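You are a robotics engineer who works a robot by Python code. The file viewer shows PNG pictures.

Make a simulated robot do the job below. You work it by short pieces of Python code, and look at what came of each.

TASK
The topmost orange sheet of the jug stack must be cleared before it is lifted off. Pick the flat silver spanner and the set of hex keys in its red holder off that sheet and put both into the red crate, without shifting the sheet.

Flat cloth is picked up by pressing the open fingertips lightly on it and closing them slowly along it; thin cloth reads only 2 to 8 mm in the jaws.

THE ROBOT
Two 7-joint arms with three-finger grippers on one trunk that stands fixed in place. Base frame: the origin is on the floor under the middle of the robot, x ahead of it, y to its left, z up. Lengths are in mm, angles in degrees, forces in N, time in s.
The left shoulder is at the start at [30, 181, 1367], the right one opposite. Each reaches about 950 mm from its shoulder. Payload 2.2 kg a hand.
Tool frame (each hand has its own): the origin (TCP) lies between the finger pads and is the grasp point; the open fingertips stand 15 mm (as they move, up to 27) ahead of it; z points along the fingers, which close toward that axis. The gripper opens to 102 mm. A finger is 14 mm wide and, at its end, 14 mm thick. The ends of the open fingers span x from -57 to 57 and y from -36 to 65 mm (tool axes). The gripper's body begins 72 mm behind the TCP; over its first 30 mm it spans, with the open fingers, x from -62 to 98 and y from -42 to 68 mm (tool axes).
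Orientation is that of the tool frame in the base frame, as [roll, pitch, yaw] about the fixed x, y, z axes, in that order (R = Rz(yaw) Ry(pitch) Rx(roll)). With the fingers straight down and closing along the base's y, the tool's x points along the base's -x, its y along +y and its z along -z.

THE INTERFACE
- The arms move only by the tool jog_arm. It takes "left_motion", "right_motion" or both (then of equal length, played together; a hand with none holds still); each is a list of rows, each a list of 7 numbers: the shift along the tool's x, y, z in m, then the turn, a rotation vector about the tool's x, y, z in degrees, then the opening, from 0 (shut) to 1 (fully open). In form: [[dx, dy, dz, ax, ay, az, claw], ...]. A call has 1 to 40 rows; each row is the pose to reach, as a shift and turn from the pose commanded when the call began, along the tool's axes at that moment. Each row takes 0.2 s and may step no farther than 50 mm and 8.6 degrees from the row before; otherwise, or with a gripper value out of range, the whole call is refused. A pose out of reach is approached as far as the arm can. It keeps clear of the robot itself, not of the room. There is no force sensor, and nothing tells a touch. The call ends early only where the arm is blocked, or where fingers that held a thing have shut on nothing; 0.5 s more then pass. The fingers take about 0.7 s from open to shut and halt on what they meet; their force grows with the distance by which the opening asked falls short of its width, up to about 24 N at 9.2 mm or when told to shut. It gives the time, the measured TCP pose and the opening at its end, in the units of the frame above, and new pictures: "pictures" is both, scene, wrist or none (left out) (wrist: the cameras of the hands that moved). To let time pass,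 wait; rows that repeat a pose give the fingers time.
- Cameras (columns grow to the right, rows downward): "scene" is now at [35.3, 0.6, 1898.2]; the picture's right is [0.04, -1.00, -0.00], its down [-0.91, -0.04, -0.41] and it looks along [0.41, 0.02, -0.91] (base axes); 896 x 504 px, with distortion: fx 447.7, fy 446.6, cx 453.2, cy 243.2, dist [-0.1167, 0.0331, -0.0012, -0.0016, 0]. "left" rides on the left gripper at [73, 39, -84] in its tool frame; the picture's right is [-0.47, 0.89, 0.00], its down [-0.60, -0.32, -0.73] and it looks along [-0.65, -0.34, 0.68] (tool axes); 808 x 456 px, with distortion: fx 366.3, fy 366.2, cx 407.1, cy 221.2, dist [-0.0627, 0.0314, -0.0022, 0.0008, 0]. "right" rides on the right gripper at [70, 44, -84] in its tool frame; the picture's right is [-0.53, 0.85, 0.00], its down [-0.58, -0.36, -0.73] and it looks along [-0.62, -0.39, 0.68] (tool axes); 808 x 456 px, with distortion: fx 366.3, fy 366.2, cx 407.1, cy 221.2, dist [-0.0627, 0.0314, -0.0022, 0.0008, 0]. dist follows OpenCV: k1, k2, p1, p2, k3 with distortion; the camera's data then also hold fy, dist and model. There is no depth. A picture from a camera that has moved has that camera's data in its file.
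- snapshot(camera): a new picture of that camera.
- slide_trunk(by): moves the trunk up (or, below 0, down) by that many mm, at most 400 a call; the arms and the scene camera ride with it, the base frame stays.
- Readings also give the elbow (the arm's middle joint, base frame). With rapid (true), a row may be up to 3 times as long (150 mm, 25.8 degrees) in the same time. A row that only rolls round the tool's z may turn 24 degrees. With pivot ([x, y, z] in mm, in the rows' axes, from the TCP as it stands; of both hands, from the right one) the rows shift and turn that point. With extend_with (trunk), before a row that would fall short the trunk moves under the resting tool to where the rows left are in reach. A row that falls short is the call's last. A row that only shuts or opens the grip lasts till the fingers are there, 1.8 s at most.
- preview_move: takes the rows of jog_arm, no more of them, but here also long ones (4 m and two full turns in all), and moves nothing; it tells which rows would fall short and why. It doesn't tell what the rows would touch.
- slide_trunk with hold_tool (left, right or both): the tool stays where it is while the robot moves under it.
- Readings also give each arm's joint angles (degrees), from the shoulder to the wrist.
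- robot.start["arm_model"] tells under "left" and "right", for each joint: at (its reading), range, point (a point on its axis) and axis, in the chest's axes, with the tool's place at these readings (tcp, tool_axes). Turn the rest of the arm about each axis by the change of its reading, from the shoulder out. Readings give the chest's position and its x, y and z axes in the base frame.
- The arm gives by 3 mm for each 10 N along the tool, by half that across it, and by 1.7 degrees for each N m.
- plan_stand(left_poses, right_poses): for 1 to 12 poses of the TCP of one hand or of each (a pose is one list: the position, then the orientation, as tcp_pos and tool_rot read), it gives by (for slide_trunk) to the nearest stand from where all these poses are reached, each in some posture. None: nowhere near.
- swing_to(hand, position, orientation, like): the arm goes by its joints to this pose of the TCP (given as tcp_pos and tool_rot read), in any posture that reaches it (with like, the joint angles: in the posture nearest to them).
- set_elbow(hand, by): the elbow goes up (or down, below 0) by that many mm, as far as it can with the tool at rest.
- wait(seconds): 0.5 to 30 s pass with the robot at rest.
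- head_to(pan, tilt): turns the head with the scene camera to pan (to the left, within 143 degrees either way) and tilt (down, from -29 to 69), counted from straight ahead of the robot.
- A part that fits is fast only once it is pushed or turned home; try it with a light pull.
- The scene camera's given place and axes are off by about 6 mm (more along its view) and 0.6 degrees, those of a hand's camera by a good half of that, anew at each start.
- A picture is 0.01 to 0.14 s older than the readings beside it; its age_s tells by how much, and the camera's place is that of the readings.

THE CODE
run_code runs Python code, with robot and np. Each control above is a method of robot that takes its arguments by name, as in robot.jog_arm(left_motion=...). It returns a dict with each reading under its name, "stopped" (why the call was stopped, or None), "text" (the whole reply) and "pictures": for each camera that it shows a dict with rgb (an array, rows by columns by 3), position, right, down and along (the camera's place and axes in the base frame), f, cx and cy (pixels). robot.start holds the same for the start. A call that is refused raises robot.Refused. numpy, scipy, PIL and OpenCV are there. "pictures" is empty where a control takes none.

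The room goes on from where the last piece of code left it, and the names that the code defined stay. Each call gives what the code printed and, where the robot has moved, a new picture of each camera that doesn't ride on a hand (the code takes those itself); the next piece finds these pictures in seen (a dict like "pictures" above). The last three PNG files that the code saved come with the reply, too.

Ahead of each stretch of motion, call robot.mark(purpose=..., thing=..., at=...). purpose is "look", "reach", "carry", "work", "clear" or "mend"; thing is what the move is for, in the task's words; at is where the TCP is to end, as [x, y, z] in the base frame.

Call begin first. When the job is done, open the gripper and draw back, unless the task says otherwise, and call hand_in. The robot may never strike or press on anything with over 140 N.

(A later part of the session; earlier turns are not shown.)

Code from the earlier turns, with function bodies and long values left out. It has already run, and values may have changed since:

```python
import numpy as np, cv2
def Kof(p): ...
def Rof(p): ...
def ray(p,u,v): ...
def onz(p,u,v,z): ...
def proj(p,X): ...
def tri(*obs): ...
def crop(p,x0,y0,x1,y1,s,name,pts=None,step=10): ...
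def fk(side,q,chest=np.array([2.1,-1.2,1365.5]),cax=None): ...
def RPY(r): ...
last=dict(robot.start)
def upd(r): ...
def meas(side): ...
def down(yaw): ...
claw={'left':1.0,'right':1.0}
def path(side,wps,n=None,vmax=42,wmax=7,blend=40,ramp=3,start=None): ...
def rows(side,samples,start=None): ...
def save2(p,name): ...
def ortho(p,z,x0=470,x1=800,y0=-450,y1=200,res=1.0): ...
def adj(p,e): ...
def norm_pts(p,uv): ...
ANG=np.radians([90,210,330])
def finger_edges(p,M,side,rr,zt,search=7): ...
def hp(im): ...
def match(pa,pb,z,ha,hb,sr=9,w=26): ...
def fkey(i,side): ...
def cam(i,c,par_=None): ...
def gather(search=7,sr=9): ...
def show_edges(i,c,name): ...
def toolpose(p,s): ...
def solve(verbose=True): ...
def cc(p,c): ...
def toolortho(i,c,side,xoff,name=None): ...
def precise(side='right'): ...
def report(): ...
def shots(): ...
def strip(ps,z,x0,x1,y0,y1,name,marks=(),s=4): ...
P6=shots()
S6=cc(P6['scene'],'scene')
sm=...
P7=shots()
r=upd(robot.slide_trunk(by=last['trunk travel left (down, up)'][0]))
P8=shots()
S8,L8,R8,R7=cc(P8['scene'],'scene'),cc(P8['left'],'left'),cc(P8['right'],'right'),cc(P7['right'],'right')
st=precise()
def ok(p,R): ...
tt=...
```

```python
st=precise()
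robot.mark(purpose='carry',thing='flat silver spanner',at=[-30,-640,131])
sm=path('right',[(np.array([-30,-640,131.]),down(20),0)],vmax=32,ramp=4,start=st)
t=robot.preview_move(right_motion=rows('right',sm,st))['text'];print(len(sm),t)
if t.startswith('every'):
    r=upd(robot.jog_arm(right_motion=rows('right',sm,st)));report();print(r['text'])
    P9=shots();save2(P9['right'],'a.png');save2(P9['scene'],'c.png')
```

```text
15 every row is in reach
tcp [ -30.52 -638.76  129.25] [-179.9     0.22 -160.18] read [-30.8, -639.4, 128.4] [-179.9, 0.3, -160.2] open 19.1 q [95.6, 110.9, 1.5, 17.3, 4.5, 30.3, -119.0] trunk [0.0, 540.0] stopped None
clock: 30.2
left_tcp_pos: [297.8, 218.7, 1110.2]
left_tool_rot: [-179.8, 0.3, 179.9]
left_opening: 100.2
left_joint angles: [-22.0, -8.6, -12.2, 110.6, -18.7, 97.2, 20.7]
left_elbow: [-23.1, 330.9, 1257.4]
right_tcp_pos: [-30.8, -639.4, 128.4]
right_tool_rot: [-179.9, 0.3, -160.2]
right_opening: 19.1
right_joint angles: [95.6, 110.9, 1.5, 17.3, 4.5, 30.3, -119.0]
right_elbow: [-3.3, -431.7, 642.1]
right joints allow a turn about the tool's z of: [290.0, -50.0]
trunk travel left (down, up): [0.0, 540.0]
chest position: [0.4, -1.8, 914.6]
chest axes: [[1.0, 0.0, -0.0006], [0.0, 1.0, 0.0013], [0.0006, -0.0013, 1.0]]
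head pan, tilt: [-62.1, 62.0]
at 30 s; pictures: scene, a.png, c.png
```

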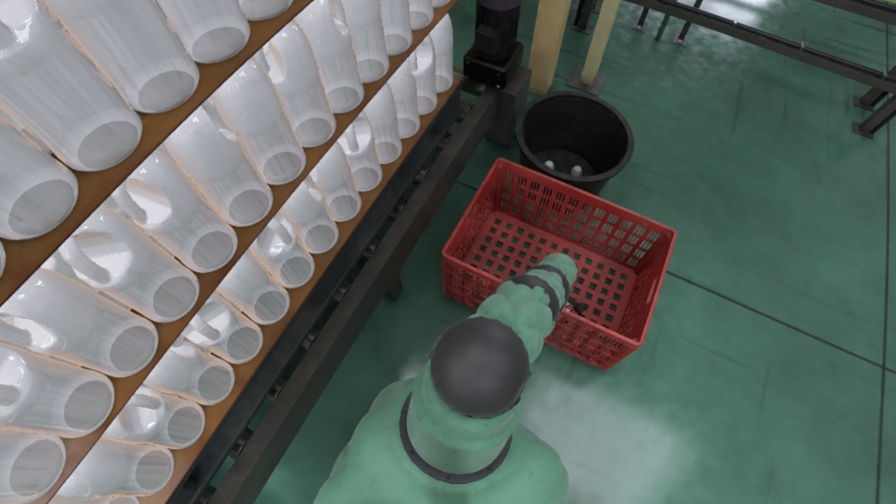

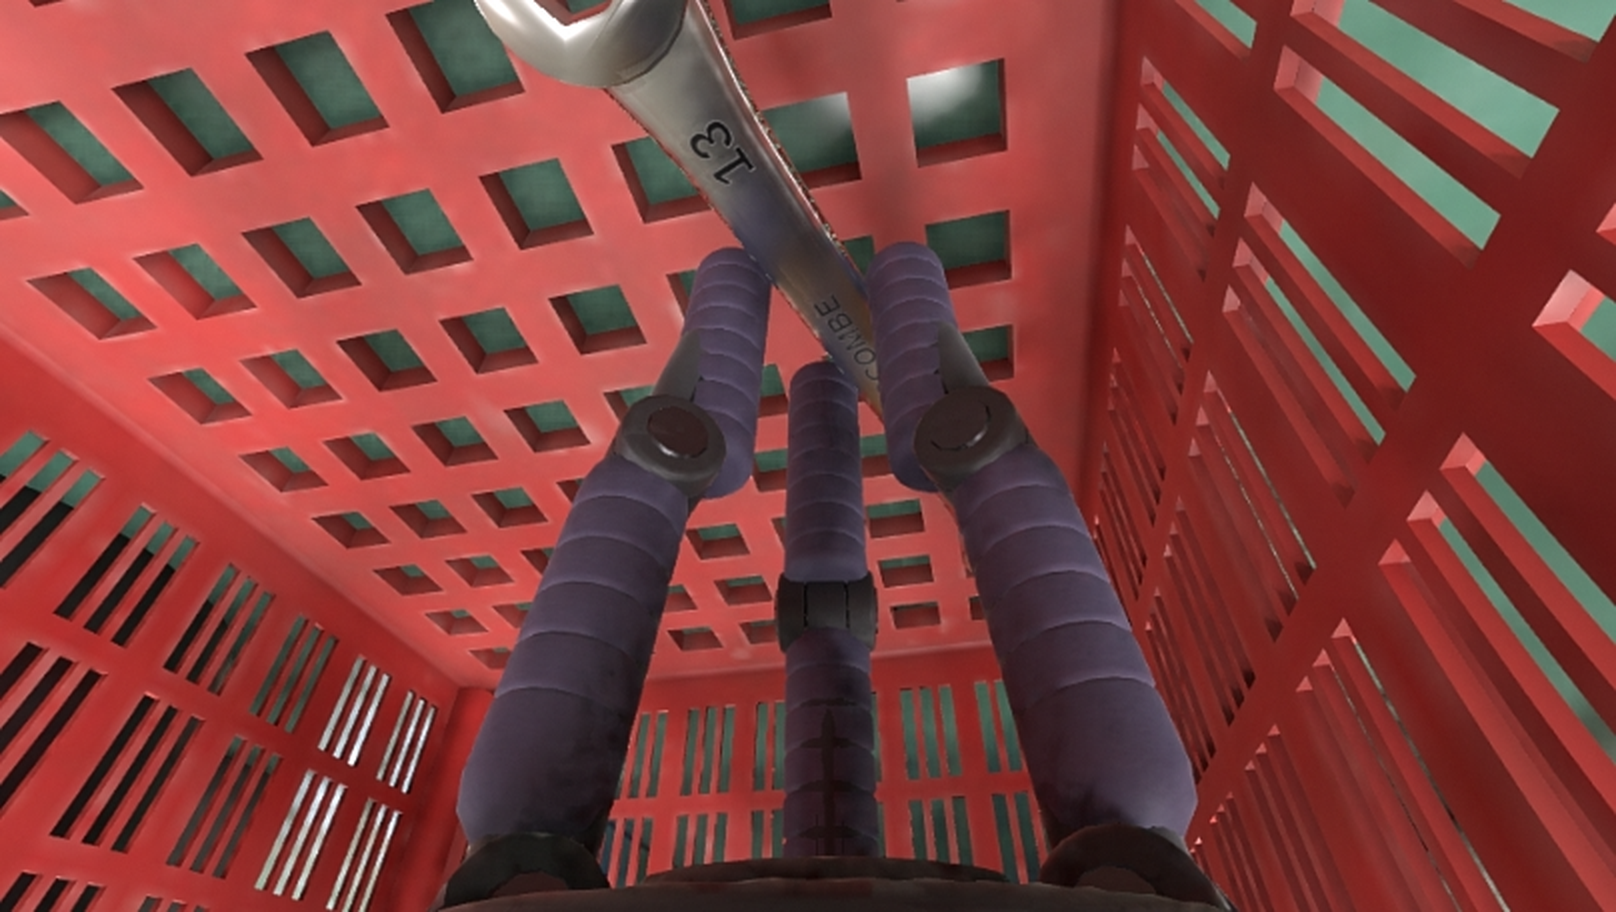

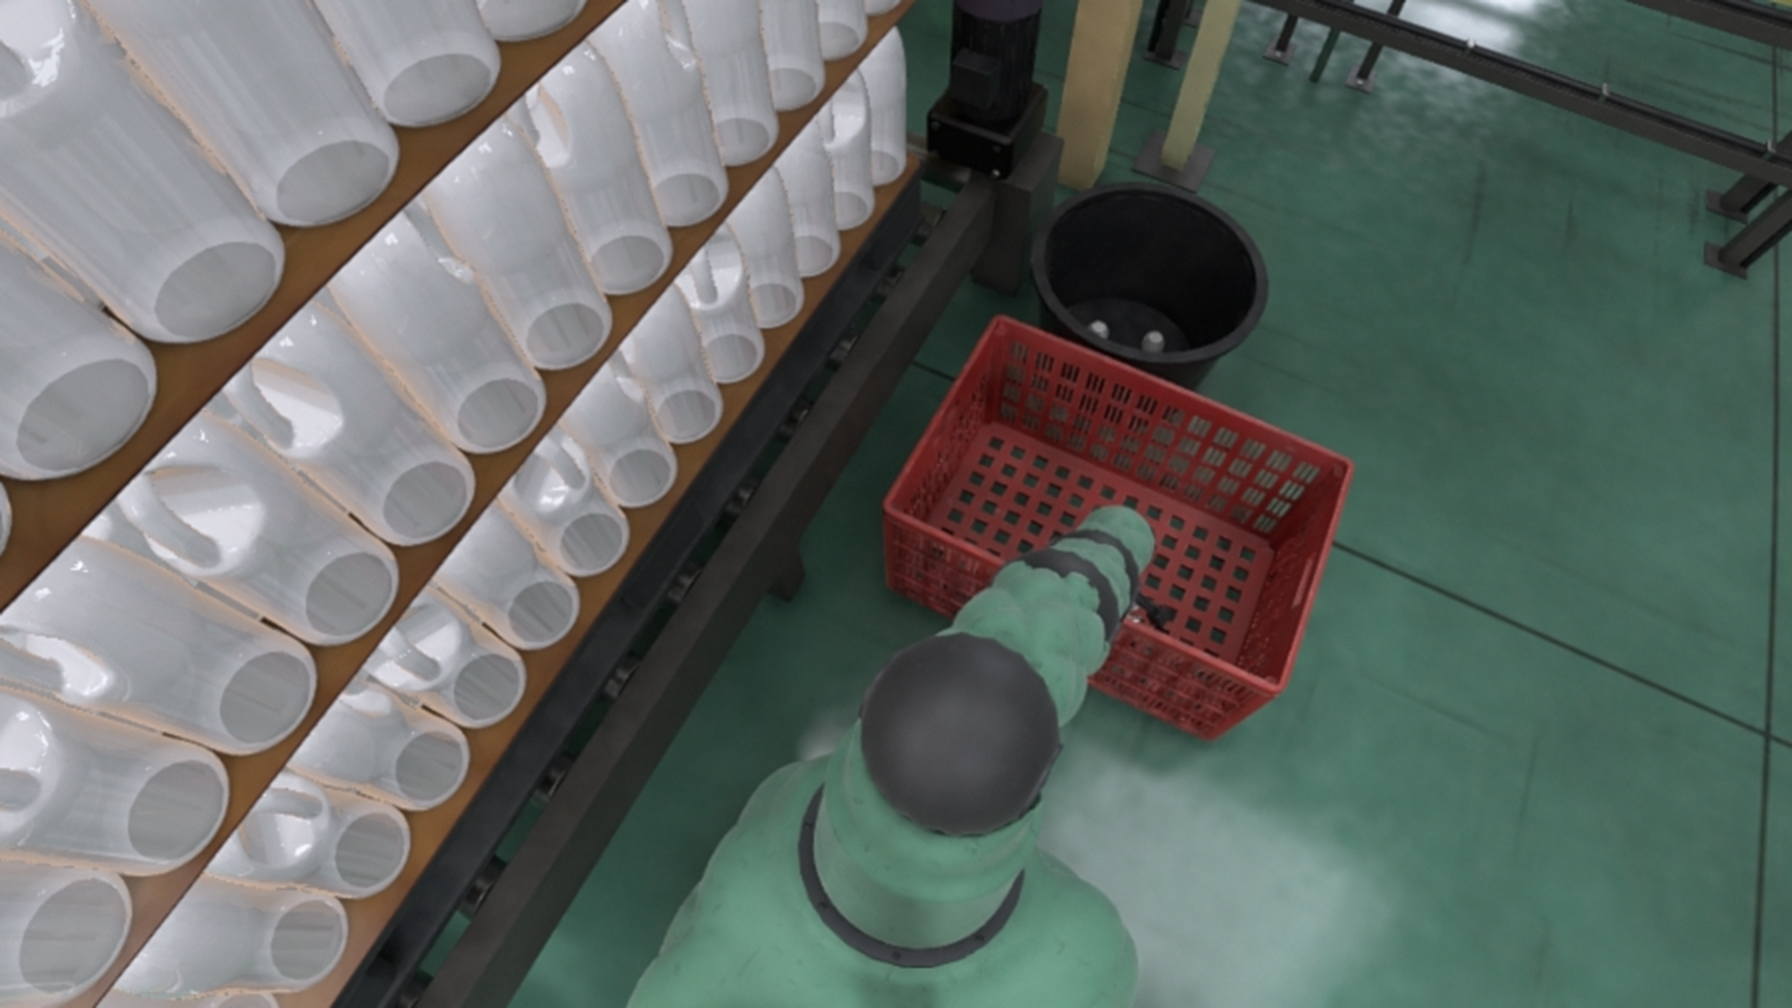

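```python
robot.mark(purpose='clear',thing='flat silver spanner',at=[-10,-690,445])
r=upd(robot.jog_arm(right_motion=[[0,0,0,0,0,0,0.6]]));claw['right']=0.6;report()
P10=shots();save2(P10['right'],'a.png')
```

```text
tcp [ -30.38 -639.09  129.38] [-179.96    0.2  -160.18] read [-30.7, -639.8, 128.5] [-179.9, 0.2, -160.2] open 59.2 q [95.6, 111.3, 1.0, 17.2, 4.4, 30.6, -118.9] trunk [0.0, 540.0] stopped None
at 31 s; pictures: scene, a.png
```

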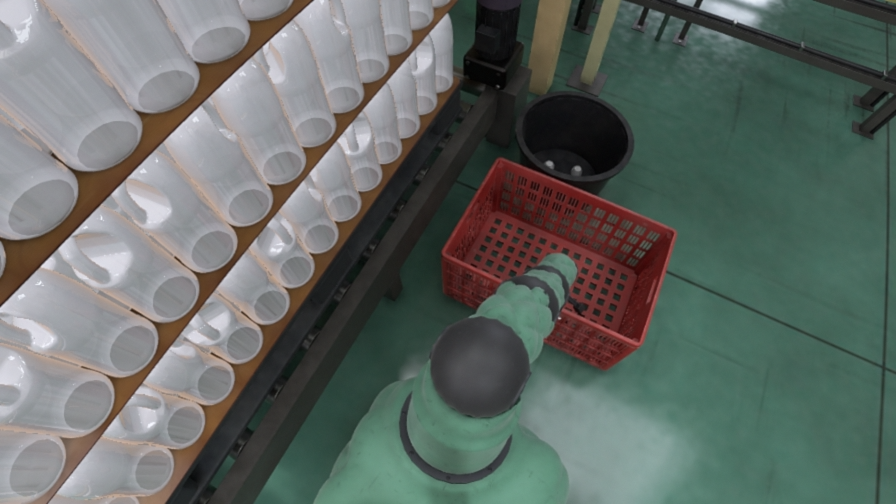

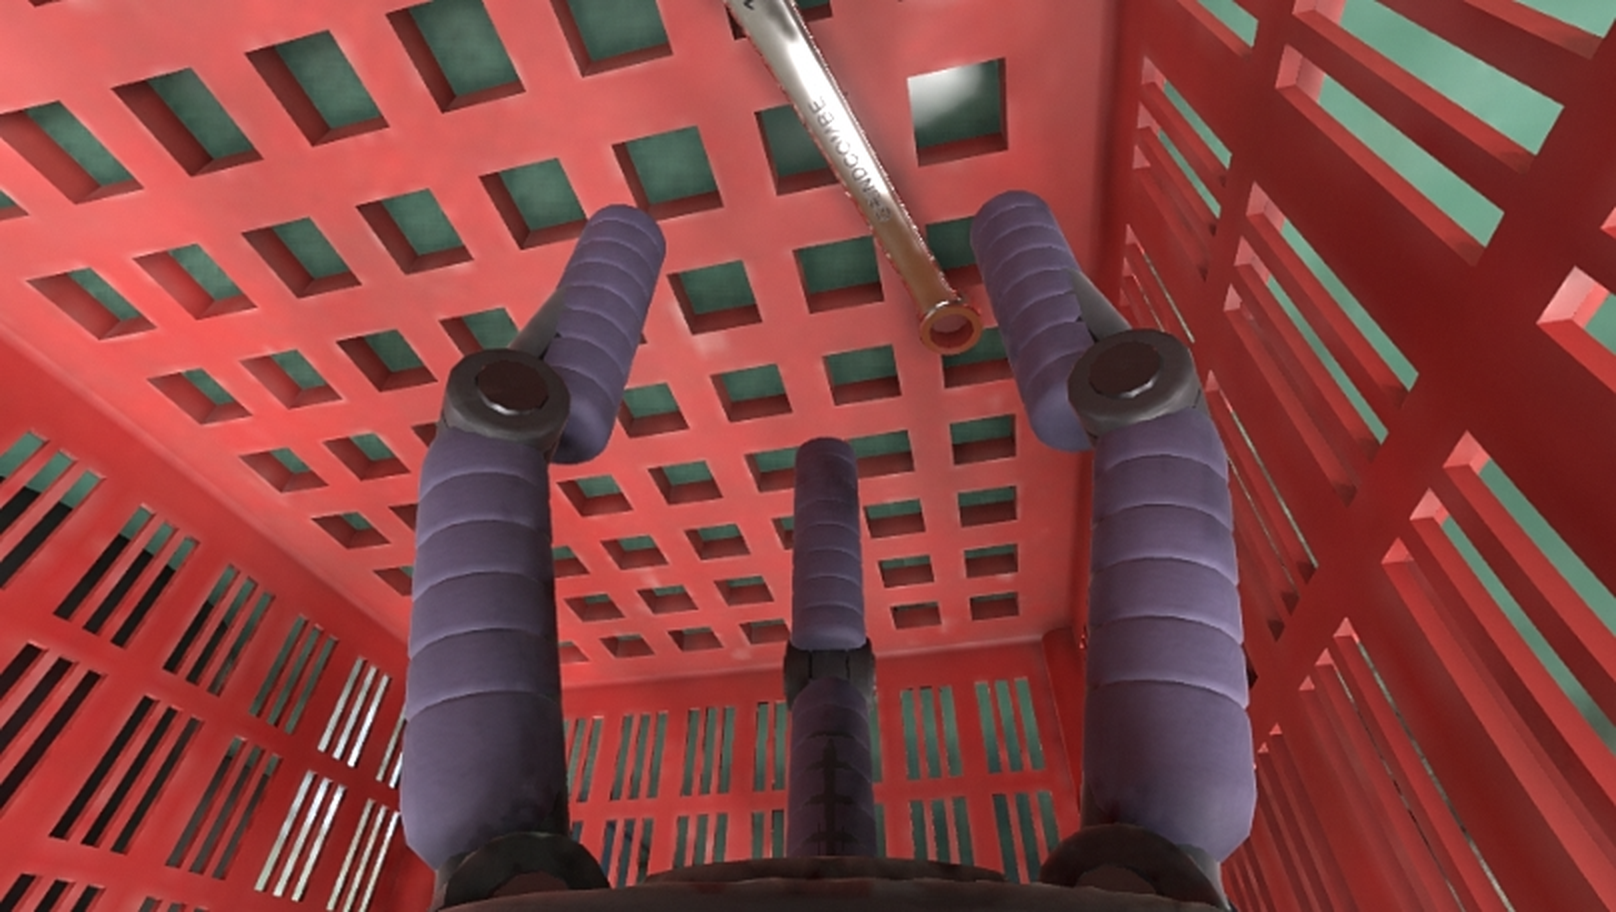

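```python
R10=cc(P10['right'],'right');print('spanner ring',onz(R10,475,163,18),'shank',onz(R10,380,2,14))
robot.mark(purpose='clear',thing='flat silver spanner',at=[-30,-640,530])
r=upd(robot.slide_trunk(by=400));report()
st=precise()
sm=path('right',[(np.array([150,-660,1100.]),down(10),0.7),(np.array([320,-530,1445.]),down(3),0.8),(np.array([598,-327,1425.]),down(-0.8),0.85)],vmax=47,blend=60,start=st)
t=robot.preview_move(right_motion=rows('right',sm,st))['text'];print(len(sm),t);print(np.array([s[0] for s in sm[-16:]]))
if t.startswith('every') and all(s[0][0]<380 or s[0][2]>1410 for s in sm):
    robot.mark(purpose='reach',thing='set of hex keys in its red holder',at=[600,-327,1358])
    r=upd(robot.jog_arm(right_motion=rows('right',sm,st)));claw['right']=0.85;report()
    P11=shots();save2(P11['right'],'a.png');save2(P11['left'],'b.png')
    T,Rt=toolpose(P11['right'],'right')
    mk=[(*(T+Rt@[rr*np.cos(a),rr*np.sin(a),27.3])[:2],7) for a in ANG for rr in (50,33)]
    strip([cc(P11['right'],'right'),cc(P11['scene'],'scene')],1353,520,720,-400,-250,'c.png',mk)
```

```text
spanner ring [  46.  -609.5   18. ] shank [ -61.3 -646.8   14. ]
tcp [ -29.48 -639.27  528.47] [ 179.98    0.16 -160.21] read [-29.4, -639.1, 528.1] [-180.0, 0.3, -160.2] open 59.2 q [95.6, 111.3, 1.3, 17.1, 4.4, 30.5, -118.9] trunk [-400.0, 140.0] stopped None
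32 every row is in reach
[[ 198.7 -622.6 1198.6]
 [ 218.1 -607.9 1238.1]
 [ 237.5 -593.1 1277.5]
 [ 257.  -578.2 1316.9]
 [ 276.9 -563.  1355.8]
 [ 299.1 -546.1 1392.8]
 [ 327.6 -524.8 1422.2]
 [ 363.1 -498.7 1435.9]
 [ 400.4 -471.3 1438.1]
 [ 437.8 -444.  1436.4]
 [ 475.2 -416.7 1433.8]
 [ 512.6 -389.4 1431.1]
 [ 549.9 -362.1 1428.5]
 [ 576.6 -342.6 1426.5]
 [ 592.7 -330.9 1425.4]
 [ 598.  -327.  1425. ]]
tcp [ 598.75 -325.2  1423.56] [179.78  -0.06 179.41] read [598.2, -326.2, 1424.7] [179.8, 0.0, 179.6] open 85.2 q [1.9, 26.8, 8.8, 48.9, -20.0, 94.4, -3.2] trunk [-400.0, 140.0] stopped None
at 44 s; pictures: scene, a.png, b.png, c.png
```

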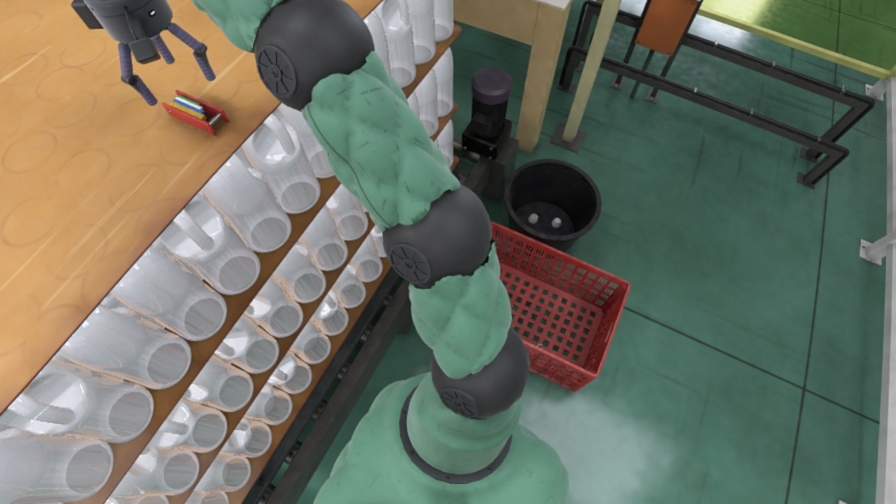

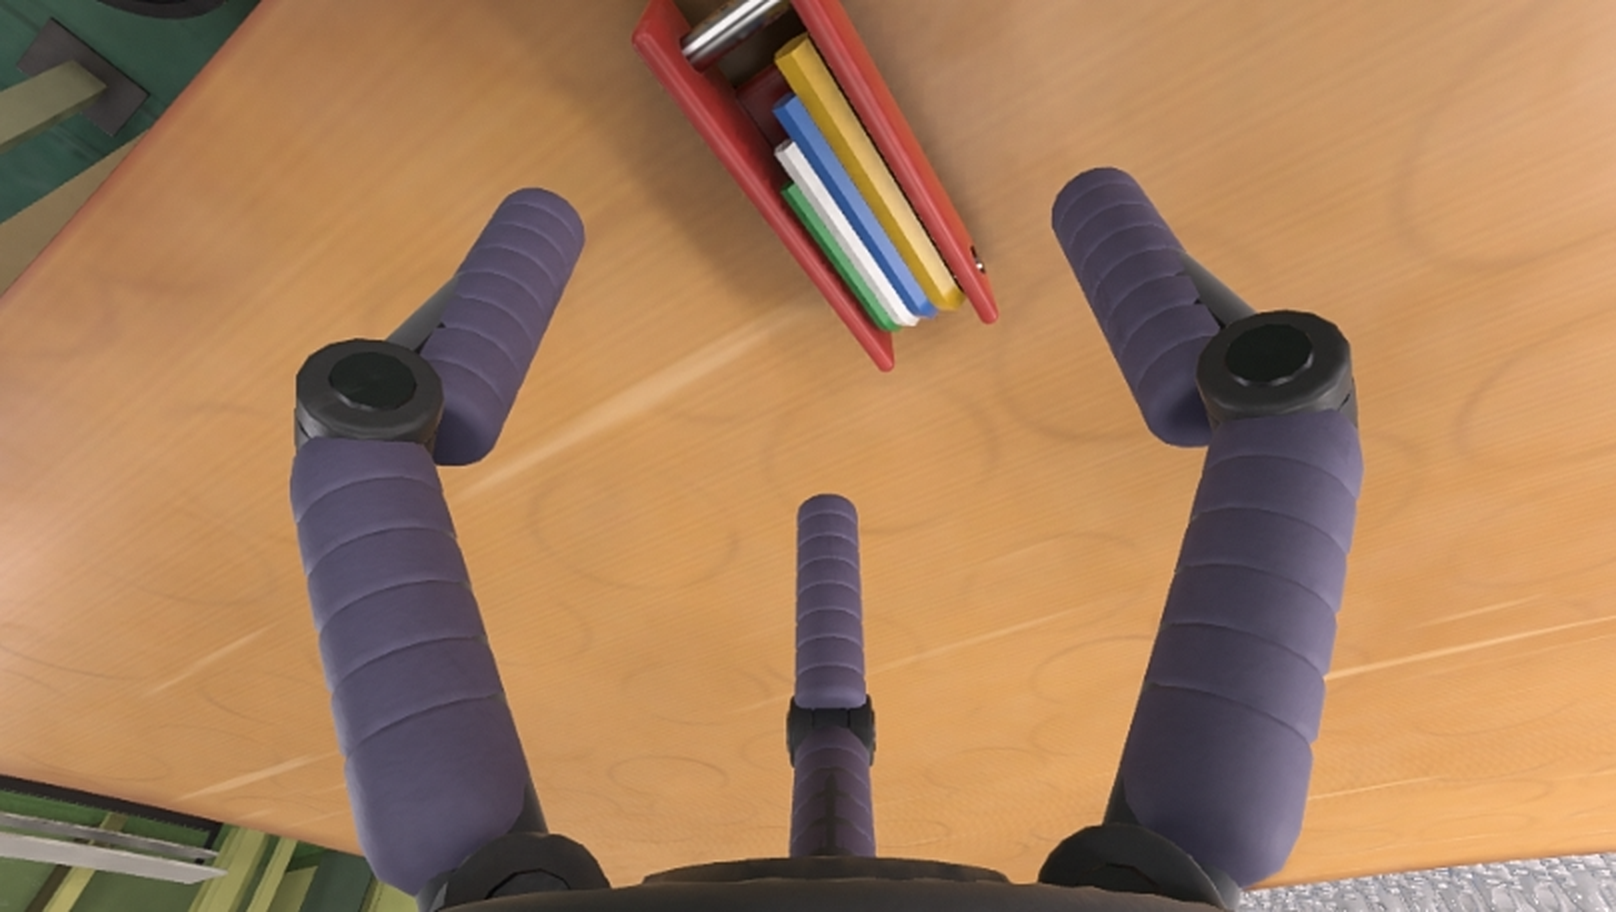

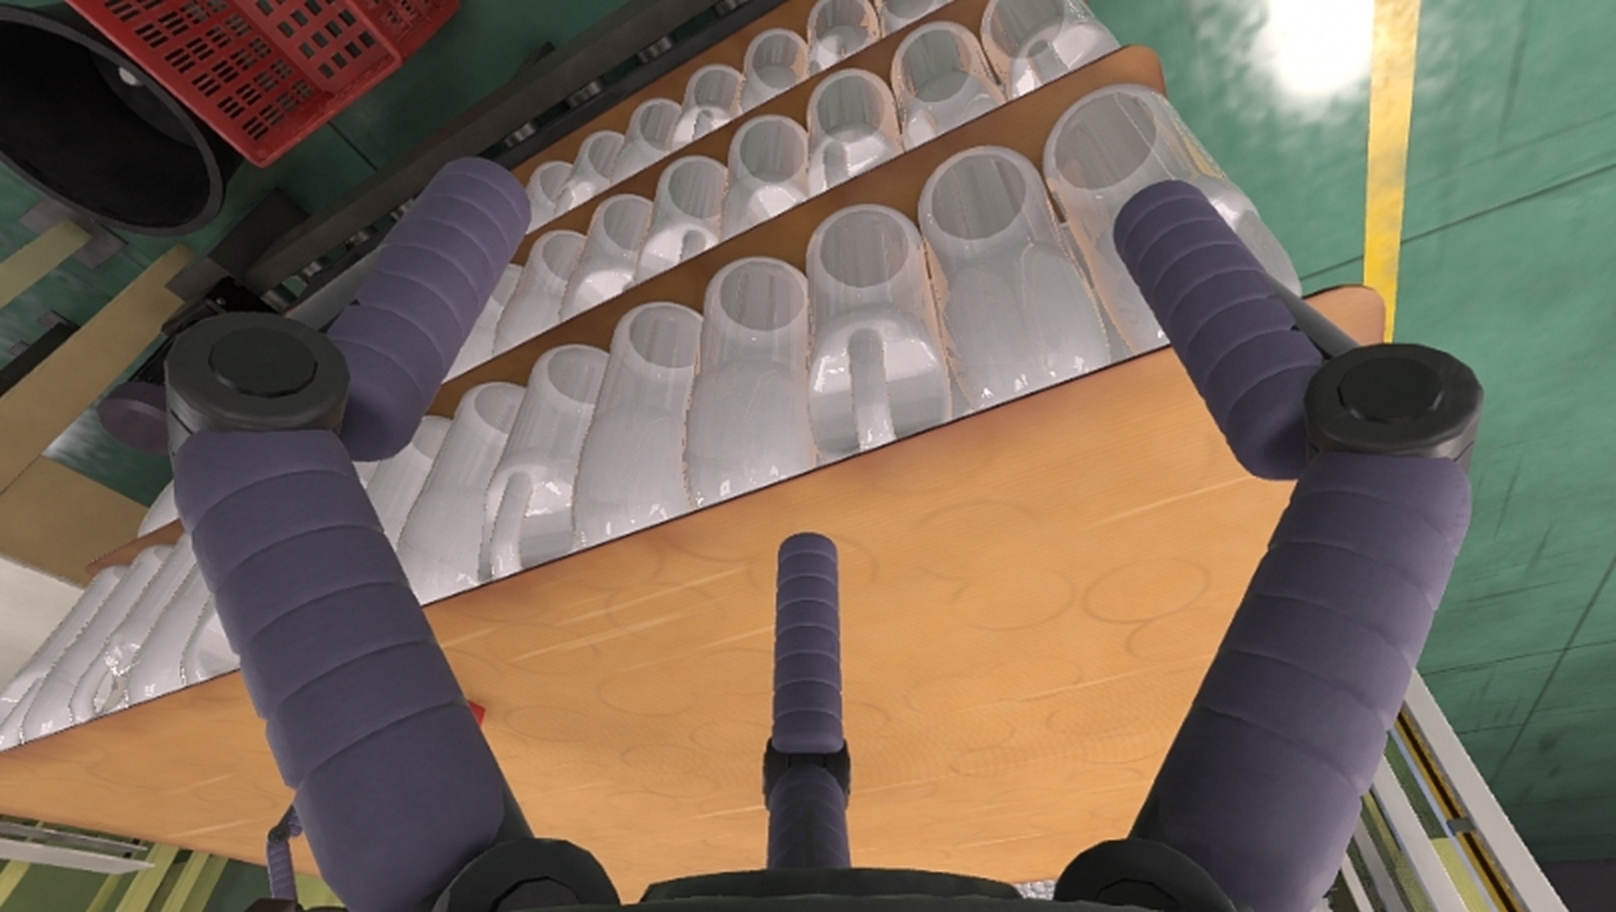

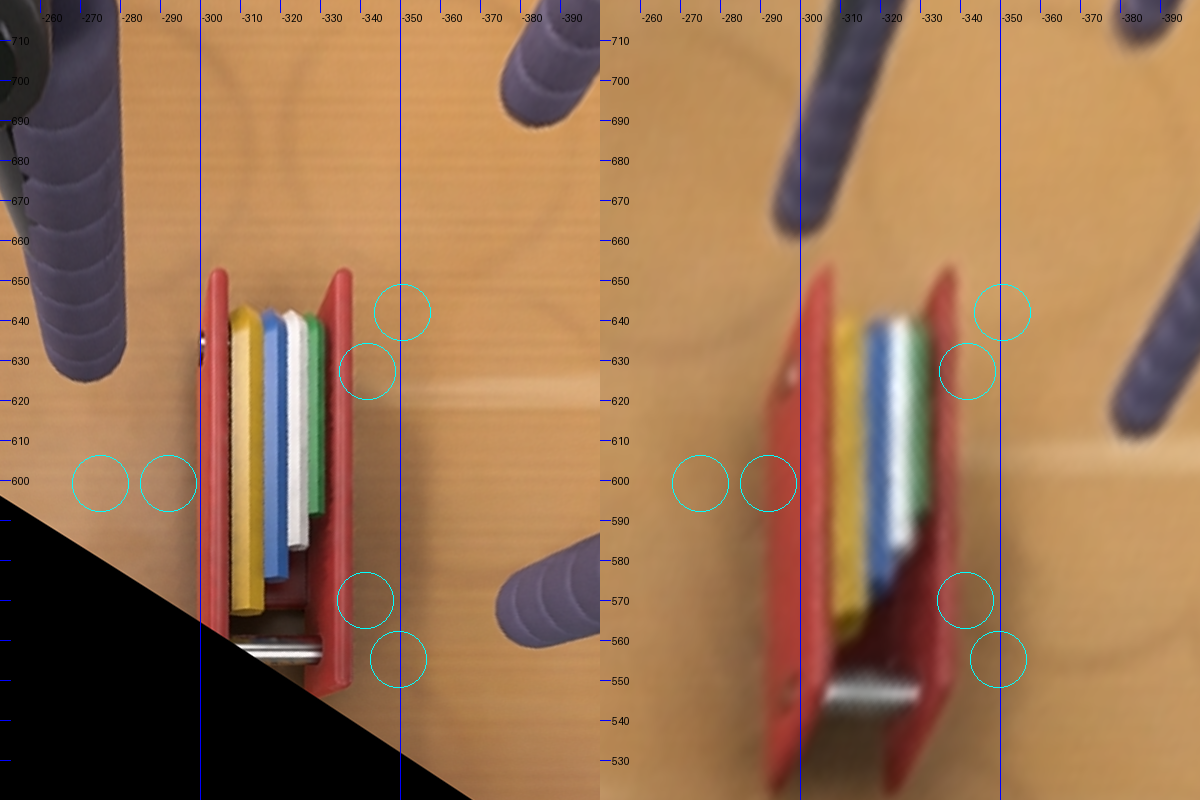

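```python
st=precise()
robot.mark(purpose='reach',thing='set of hex keys in its red holder',at=[601,-328.5,1361])
sm=path('right',[(np.array([601,-328.5,1361.]),down(0),0.85)],vmax=22,ramp=2,start=st)
r=upd(robot.jog_arm(right_motion=rows('right',sm,st)));report()
P12=shots();save2(P12['right'],'a.png')
T,Rt=toolpose(P12['right'],'right')
mk=[(*(T+Rt@[rr*np.cos(a),rr*np.sin(a),27.3])[:2],7) for a in ANG for rr in (50,33)]
strip([cc(P12['right'],'right'),cc(P12['scene'],'scene')],1353,520,720,-400,-250,'c.png',mk)
```

```text
tcp [ 600.09 -327.83 1362.19] [-179.79   -0.07  179.99] read [601.2, -329.6, 1362.0] [-179.7, 0.1, 179.9] open 85.2 q [4.2, 23.9, 14.0, 55.8, -20.4, 84.8, -2.7] trunk [-400.0, 140.0] stopped None
at 46 s; pictures: scene, a.png, c.png
```

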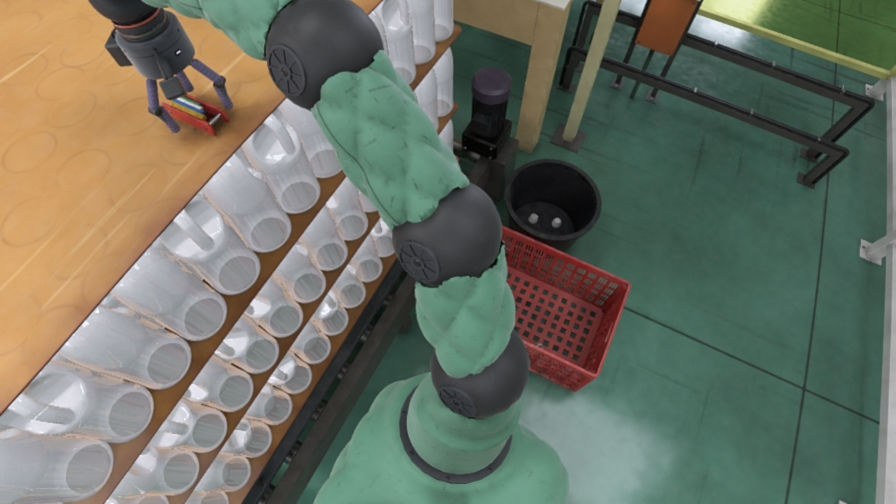

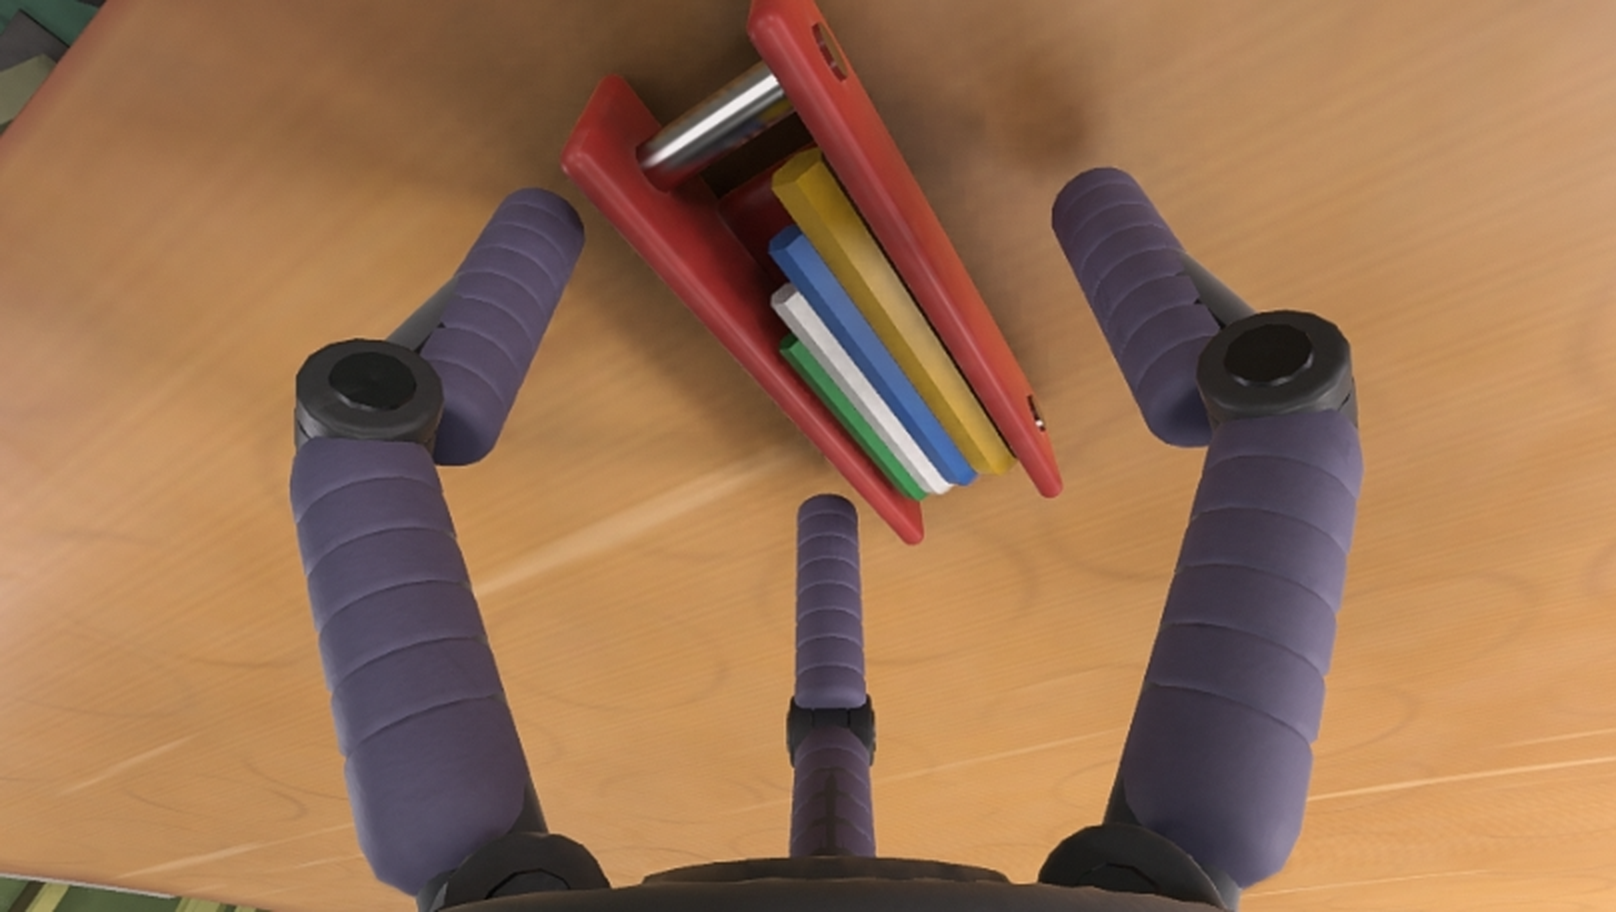

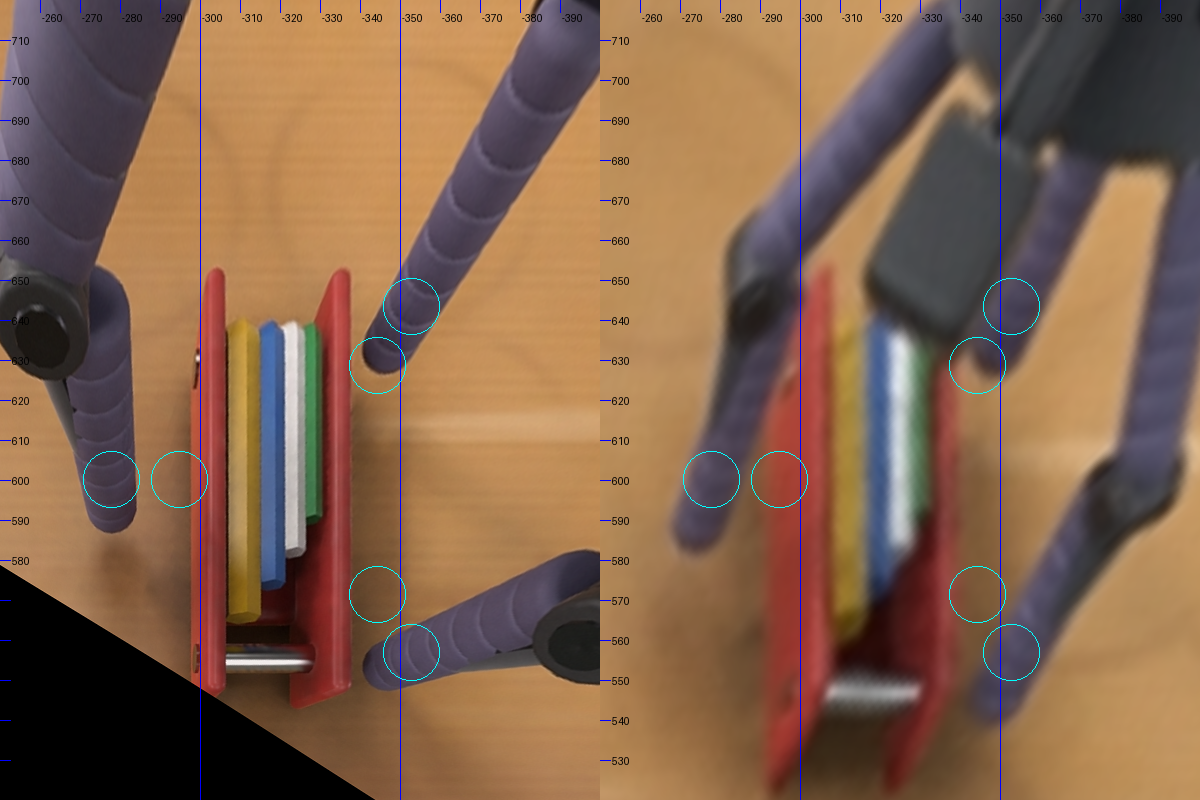

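```python
r=upd(robot.jog_arm(right_motion=[[0,0,0,0,0,0,c] for c in (0.6,0.0)]));claw['right']=0;report()
P13=shots();save2(P13['right'],'b.png')
if 44<last['right_opening']<56:
    st=precise()
    robot.mark(purpose='carry',thing='set of hex keys in its red holder',at=[125,-640,135])
    sm=path('right',[(st[0]+[0,0,60],st[1],0)],vmax=22,ramp=2,start=st)
    r=upd(robot.jog_arm(right_motion=rows('right',sm,st)));report()
    P14=shots();save2(P14['right'],'a.png')
    st=precise()
    sm=path('right',[(np.array([320,-530,1450.]),down(3),0),(np.array([160,-660,1100.]),down(12),0),(np.array([125,-650,700.]),down(20),0)],vmax=45,blend=60,start=st)
    print(len(sm),robot.preview_move(right_motion=rows('right',sm,st))['text']);print(np.array([s[0] for s in sm[:14]]))
```

```text
tcp [ 600.01 -328.8  1362.44] [-179.77   -0.03  179.94] read [601.1, -329.6, 1362.3] [-179.8, 0.0, 179.9] open 49.8 q [4.3, 24.0, 13.9, 55.7, -20.3, 85.0, -2.8] trunk [-400.0, 140.0] stopped None
tcp [ 599.99 -329.33 1422.53] [-179.86   -0.06  179.97] read [601.1, -328.9, 1420.7] [-179.8, -0.2, -179.9] open 49.8 q [2.1, 27.5, 8.4, 48.4, -20.3, 94.5, -4.0] trunk [-400.0, 140.0] stopped None
29 every row is in reach
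[[ 593.2 -334.2 1423.2]
 [ 576.9 -345.9 1424.8]
 [ 550.8 -364.6 1427.4]
 [ 515.2 -390.1 1430.8]
 [ 479.5 -415.7 1434.3]
 [ 443.9 -441.2 1437.8]
 [ 408.2 -466.8 1440.6]
 [ 372.5 -492.5 1440.7]
 [ 337.9 -517.9 1431.9]
 [ 308.7 -539.9 1407.9]
 [ 286.9 -557.  1373.8]
 [ 268.5 -571.9 1336.7]
 [ 251.  -586.1 1299. ]
 [ 233.6 -600.2 1261.1]]
at 49 s; pictures: scene, b.png, a.png
```

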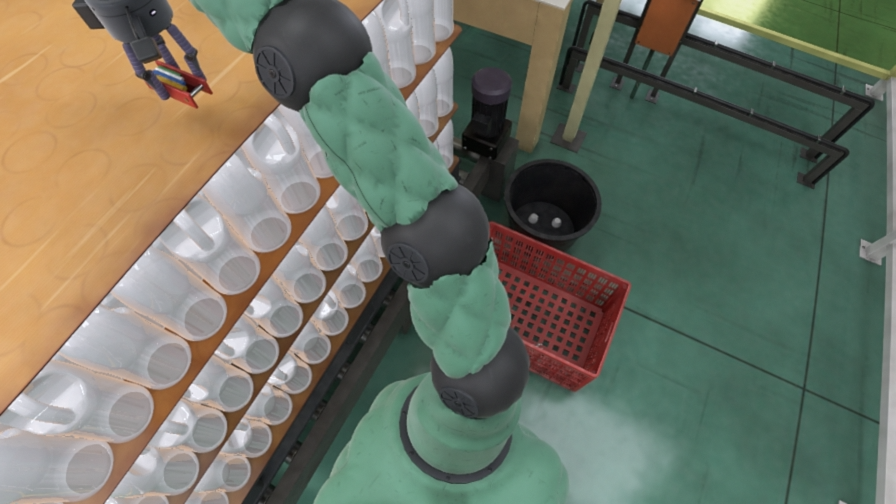

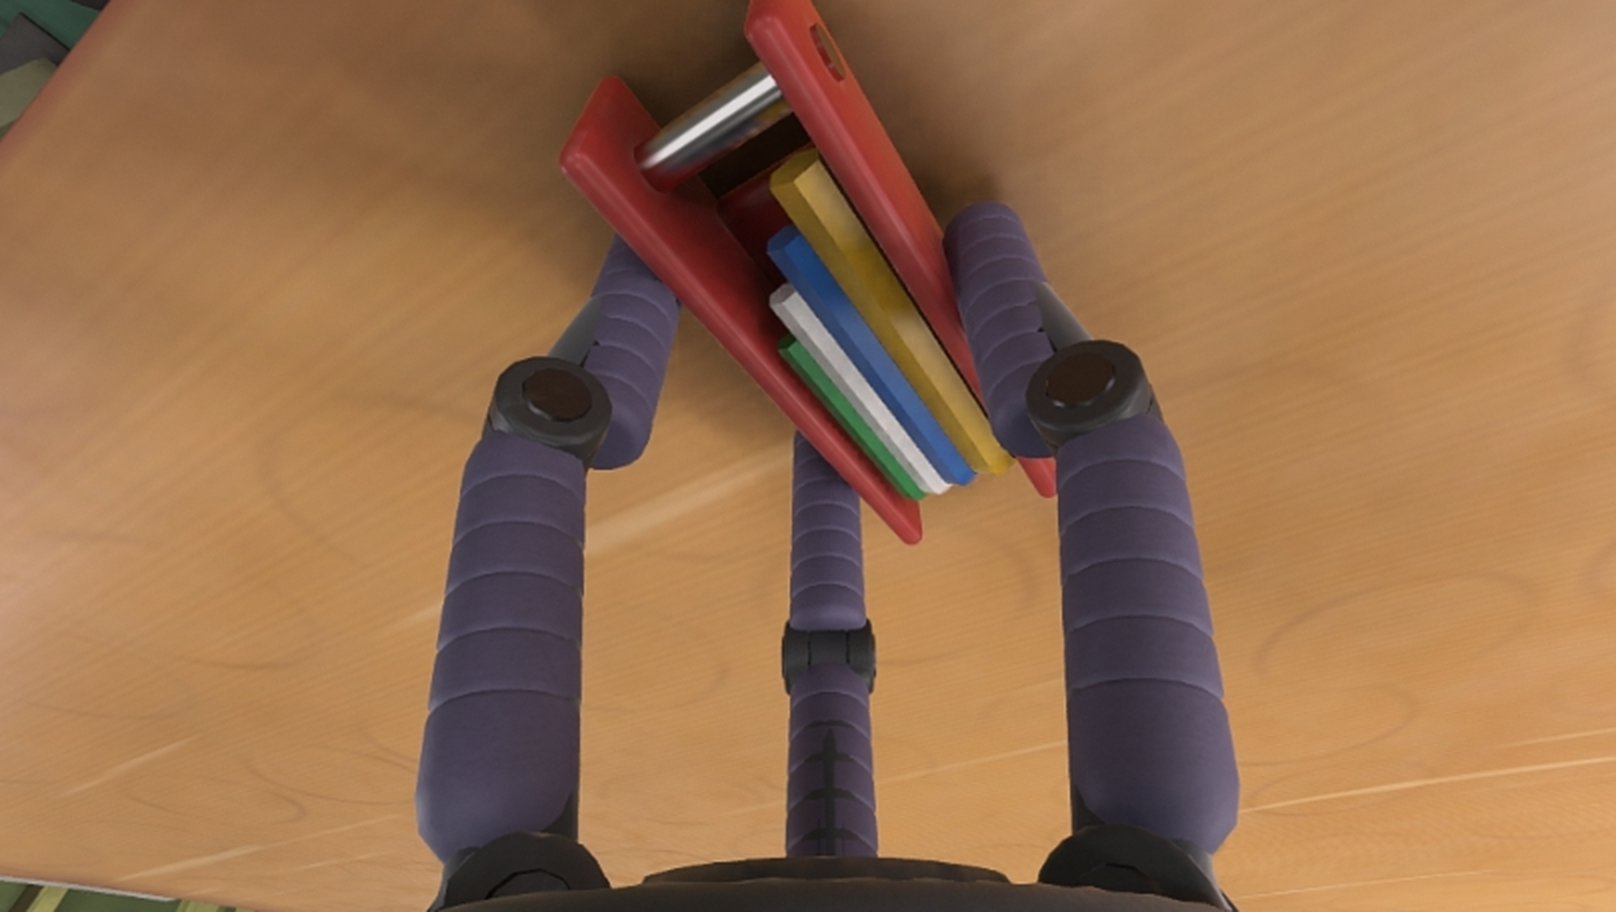

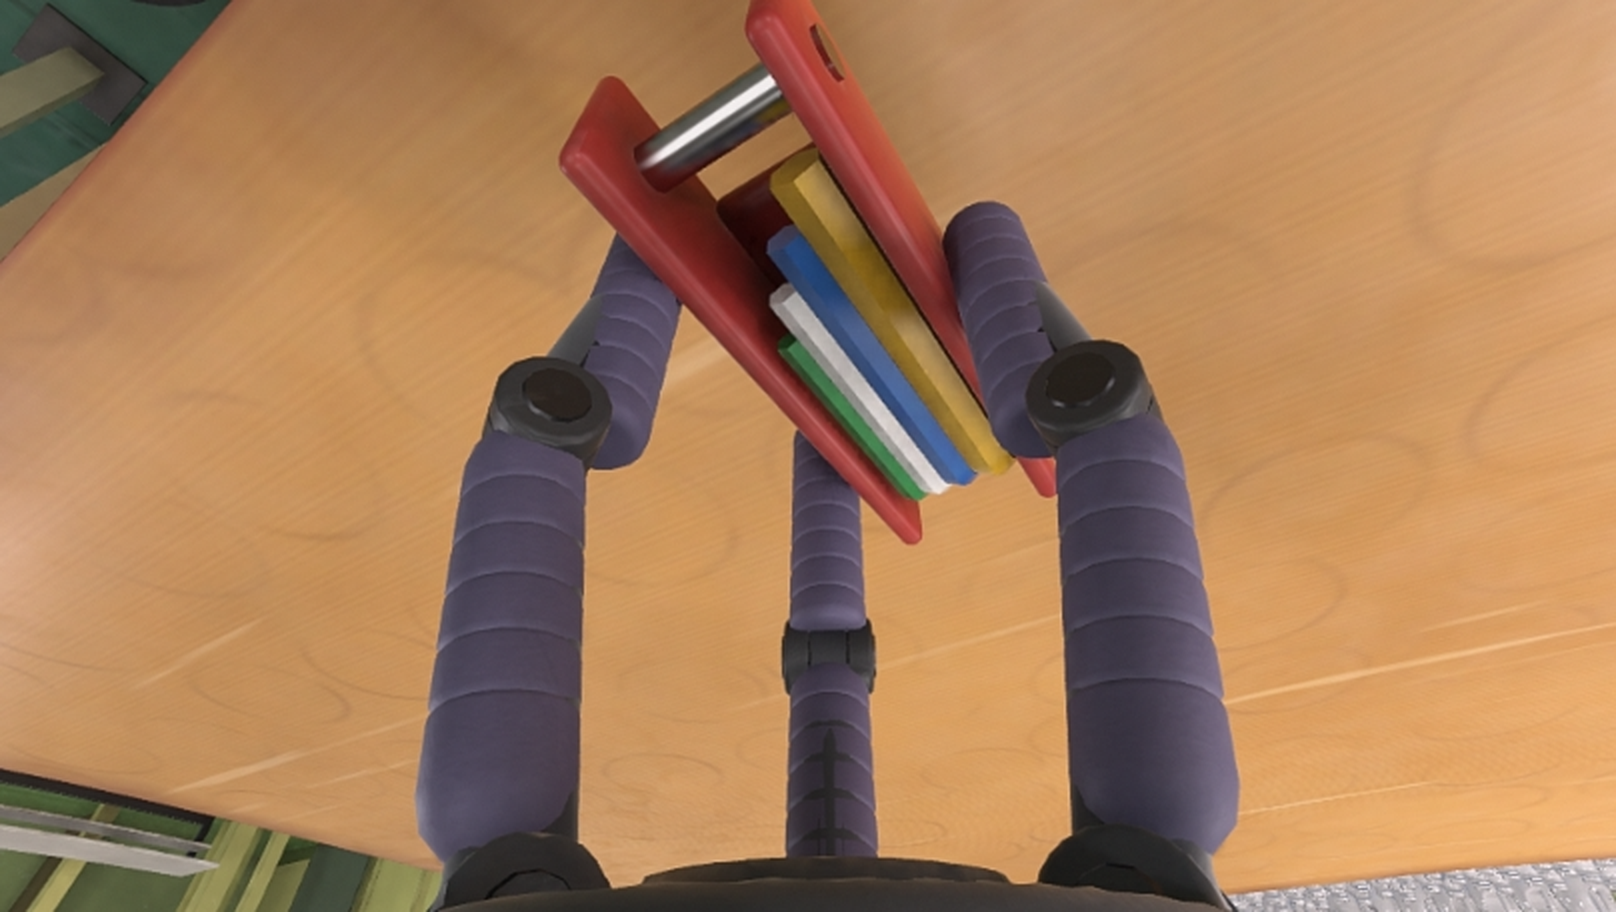

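```python
robot.mark(purpose='carry',thing='set of hex keys in its red holder',at=[125,-632,129])
r=upd(robot.jog_arm(right_motion=rows('right',sm,st)));report()
P15=shots()
if r['stopped'] is None and 44<last['right_opening']<56 and np.linalg.norm(precise()[0]-[125,-650,700])<15:
    r=upd(robot.slide_trunk(by=max(-400,last['trunk travel left (down, up)'][0])));report()
    P16=shots();save2(P16['right'],'a.png')
    st=precise()
    for z in (124,127,130,133): print(z,ok([125,-632,z],down(20)))
```

```text
tcp [ 125.17 -649.26  698.95] [ 179.96    0.07 -160.26] read [125.7, -650.3, 698.4] [-179.9, 0.0, -160.2] open 49.2 q [80.6, 58.8, 31.6, 53.9, -11.3, 15.9, -90.0] trunk [-400.0, 140.0] stopped None
tcp [ 125.62 -649.29  300.52] [-179.93    0.06 -160.24] read [125.1, -651.0, 300.4] [-179.9, 0.1, -160.2] open 49.2 q [80.5, 58.2, 33.4, 52.2, -11.1, 16.5, -90.2] trunk [0.0, 540.0] stopped None
124 (True, 'every row is in reach')
127 (True, 'every row is in reach')
130 (True, 'every row is in reach')
133 (True, 'every row is in reach')
at 62 s; pictures: scene, a.png
```

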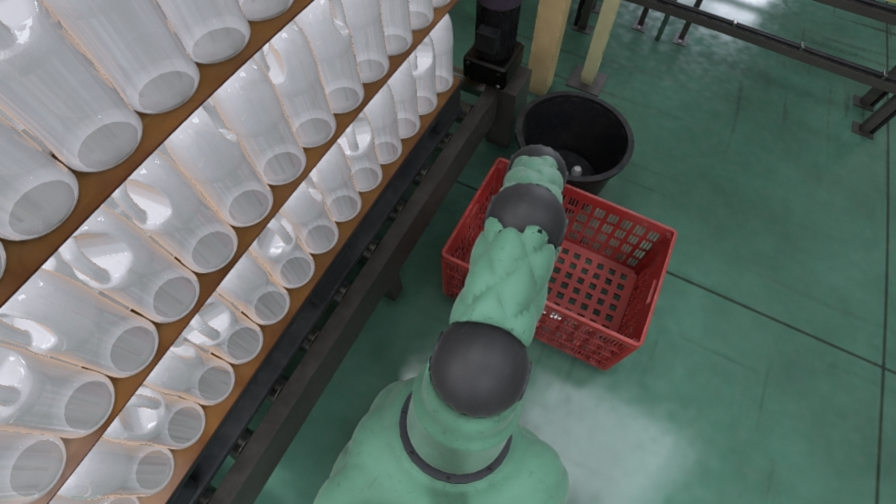

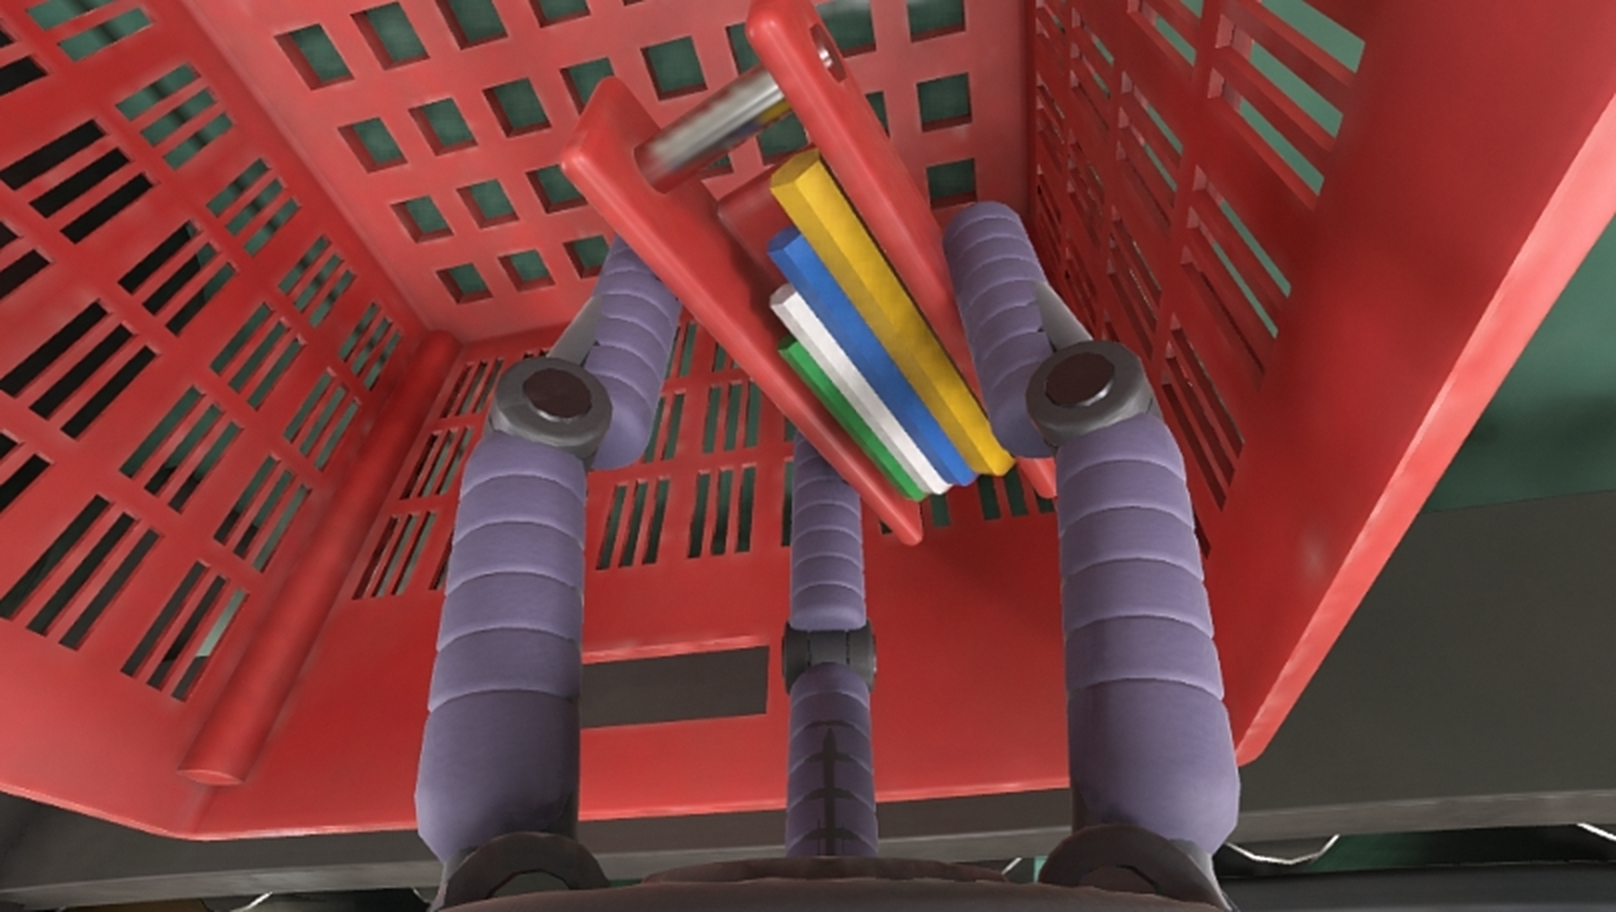

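```python
st=precise()
robot.mark(purpose='carry',thing='set of hex keys in its red holder',at=[125,-632,127])
sm=path('right',[(np.array([125,-632,127.]),down(20),0)],vmax=30,ramp=3,start=st)
t=robot.preview_move(right_motion=rows('right',sm,st))['text'];print(len(sm),t)
if t.startswith('every'):
    r=upd(robot.jog_arm(right_motion=rows('right',sm,st)));report()
    P17=shots();save2(P17['right'],'a.png')
```

```text
10 every row is in reach
tcp [ 124.76 -632.94  126.37] [ 179.91   -0.38 -159.85] read [124.8, -632.5, 126.4] [179.9, -0.2, -159.9] open 49.2 q [81.2, 114.0, -0.3, 14.4, -6.1, 32.1, -96.6] trunk [0.0, 540.0] stopped None
at 64 s; pictures: scene, a.png
```

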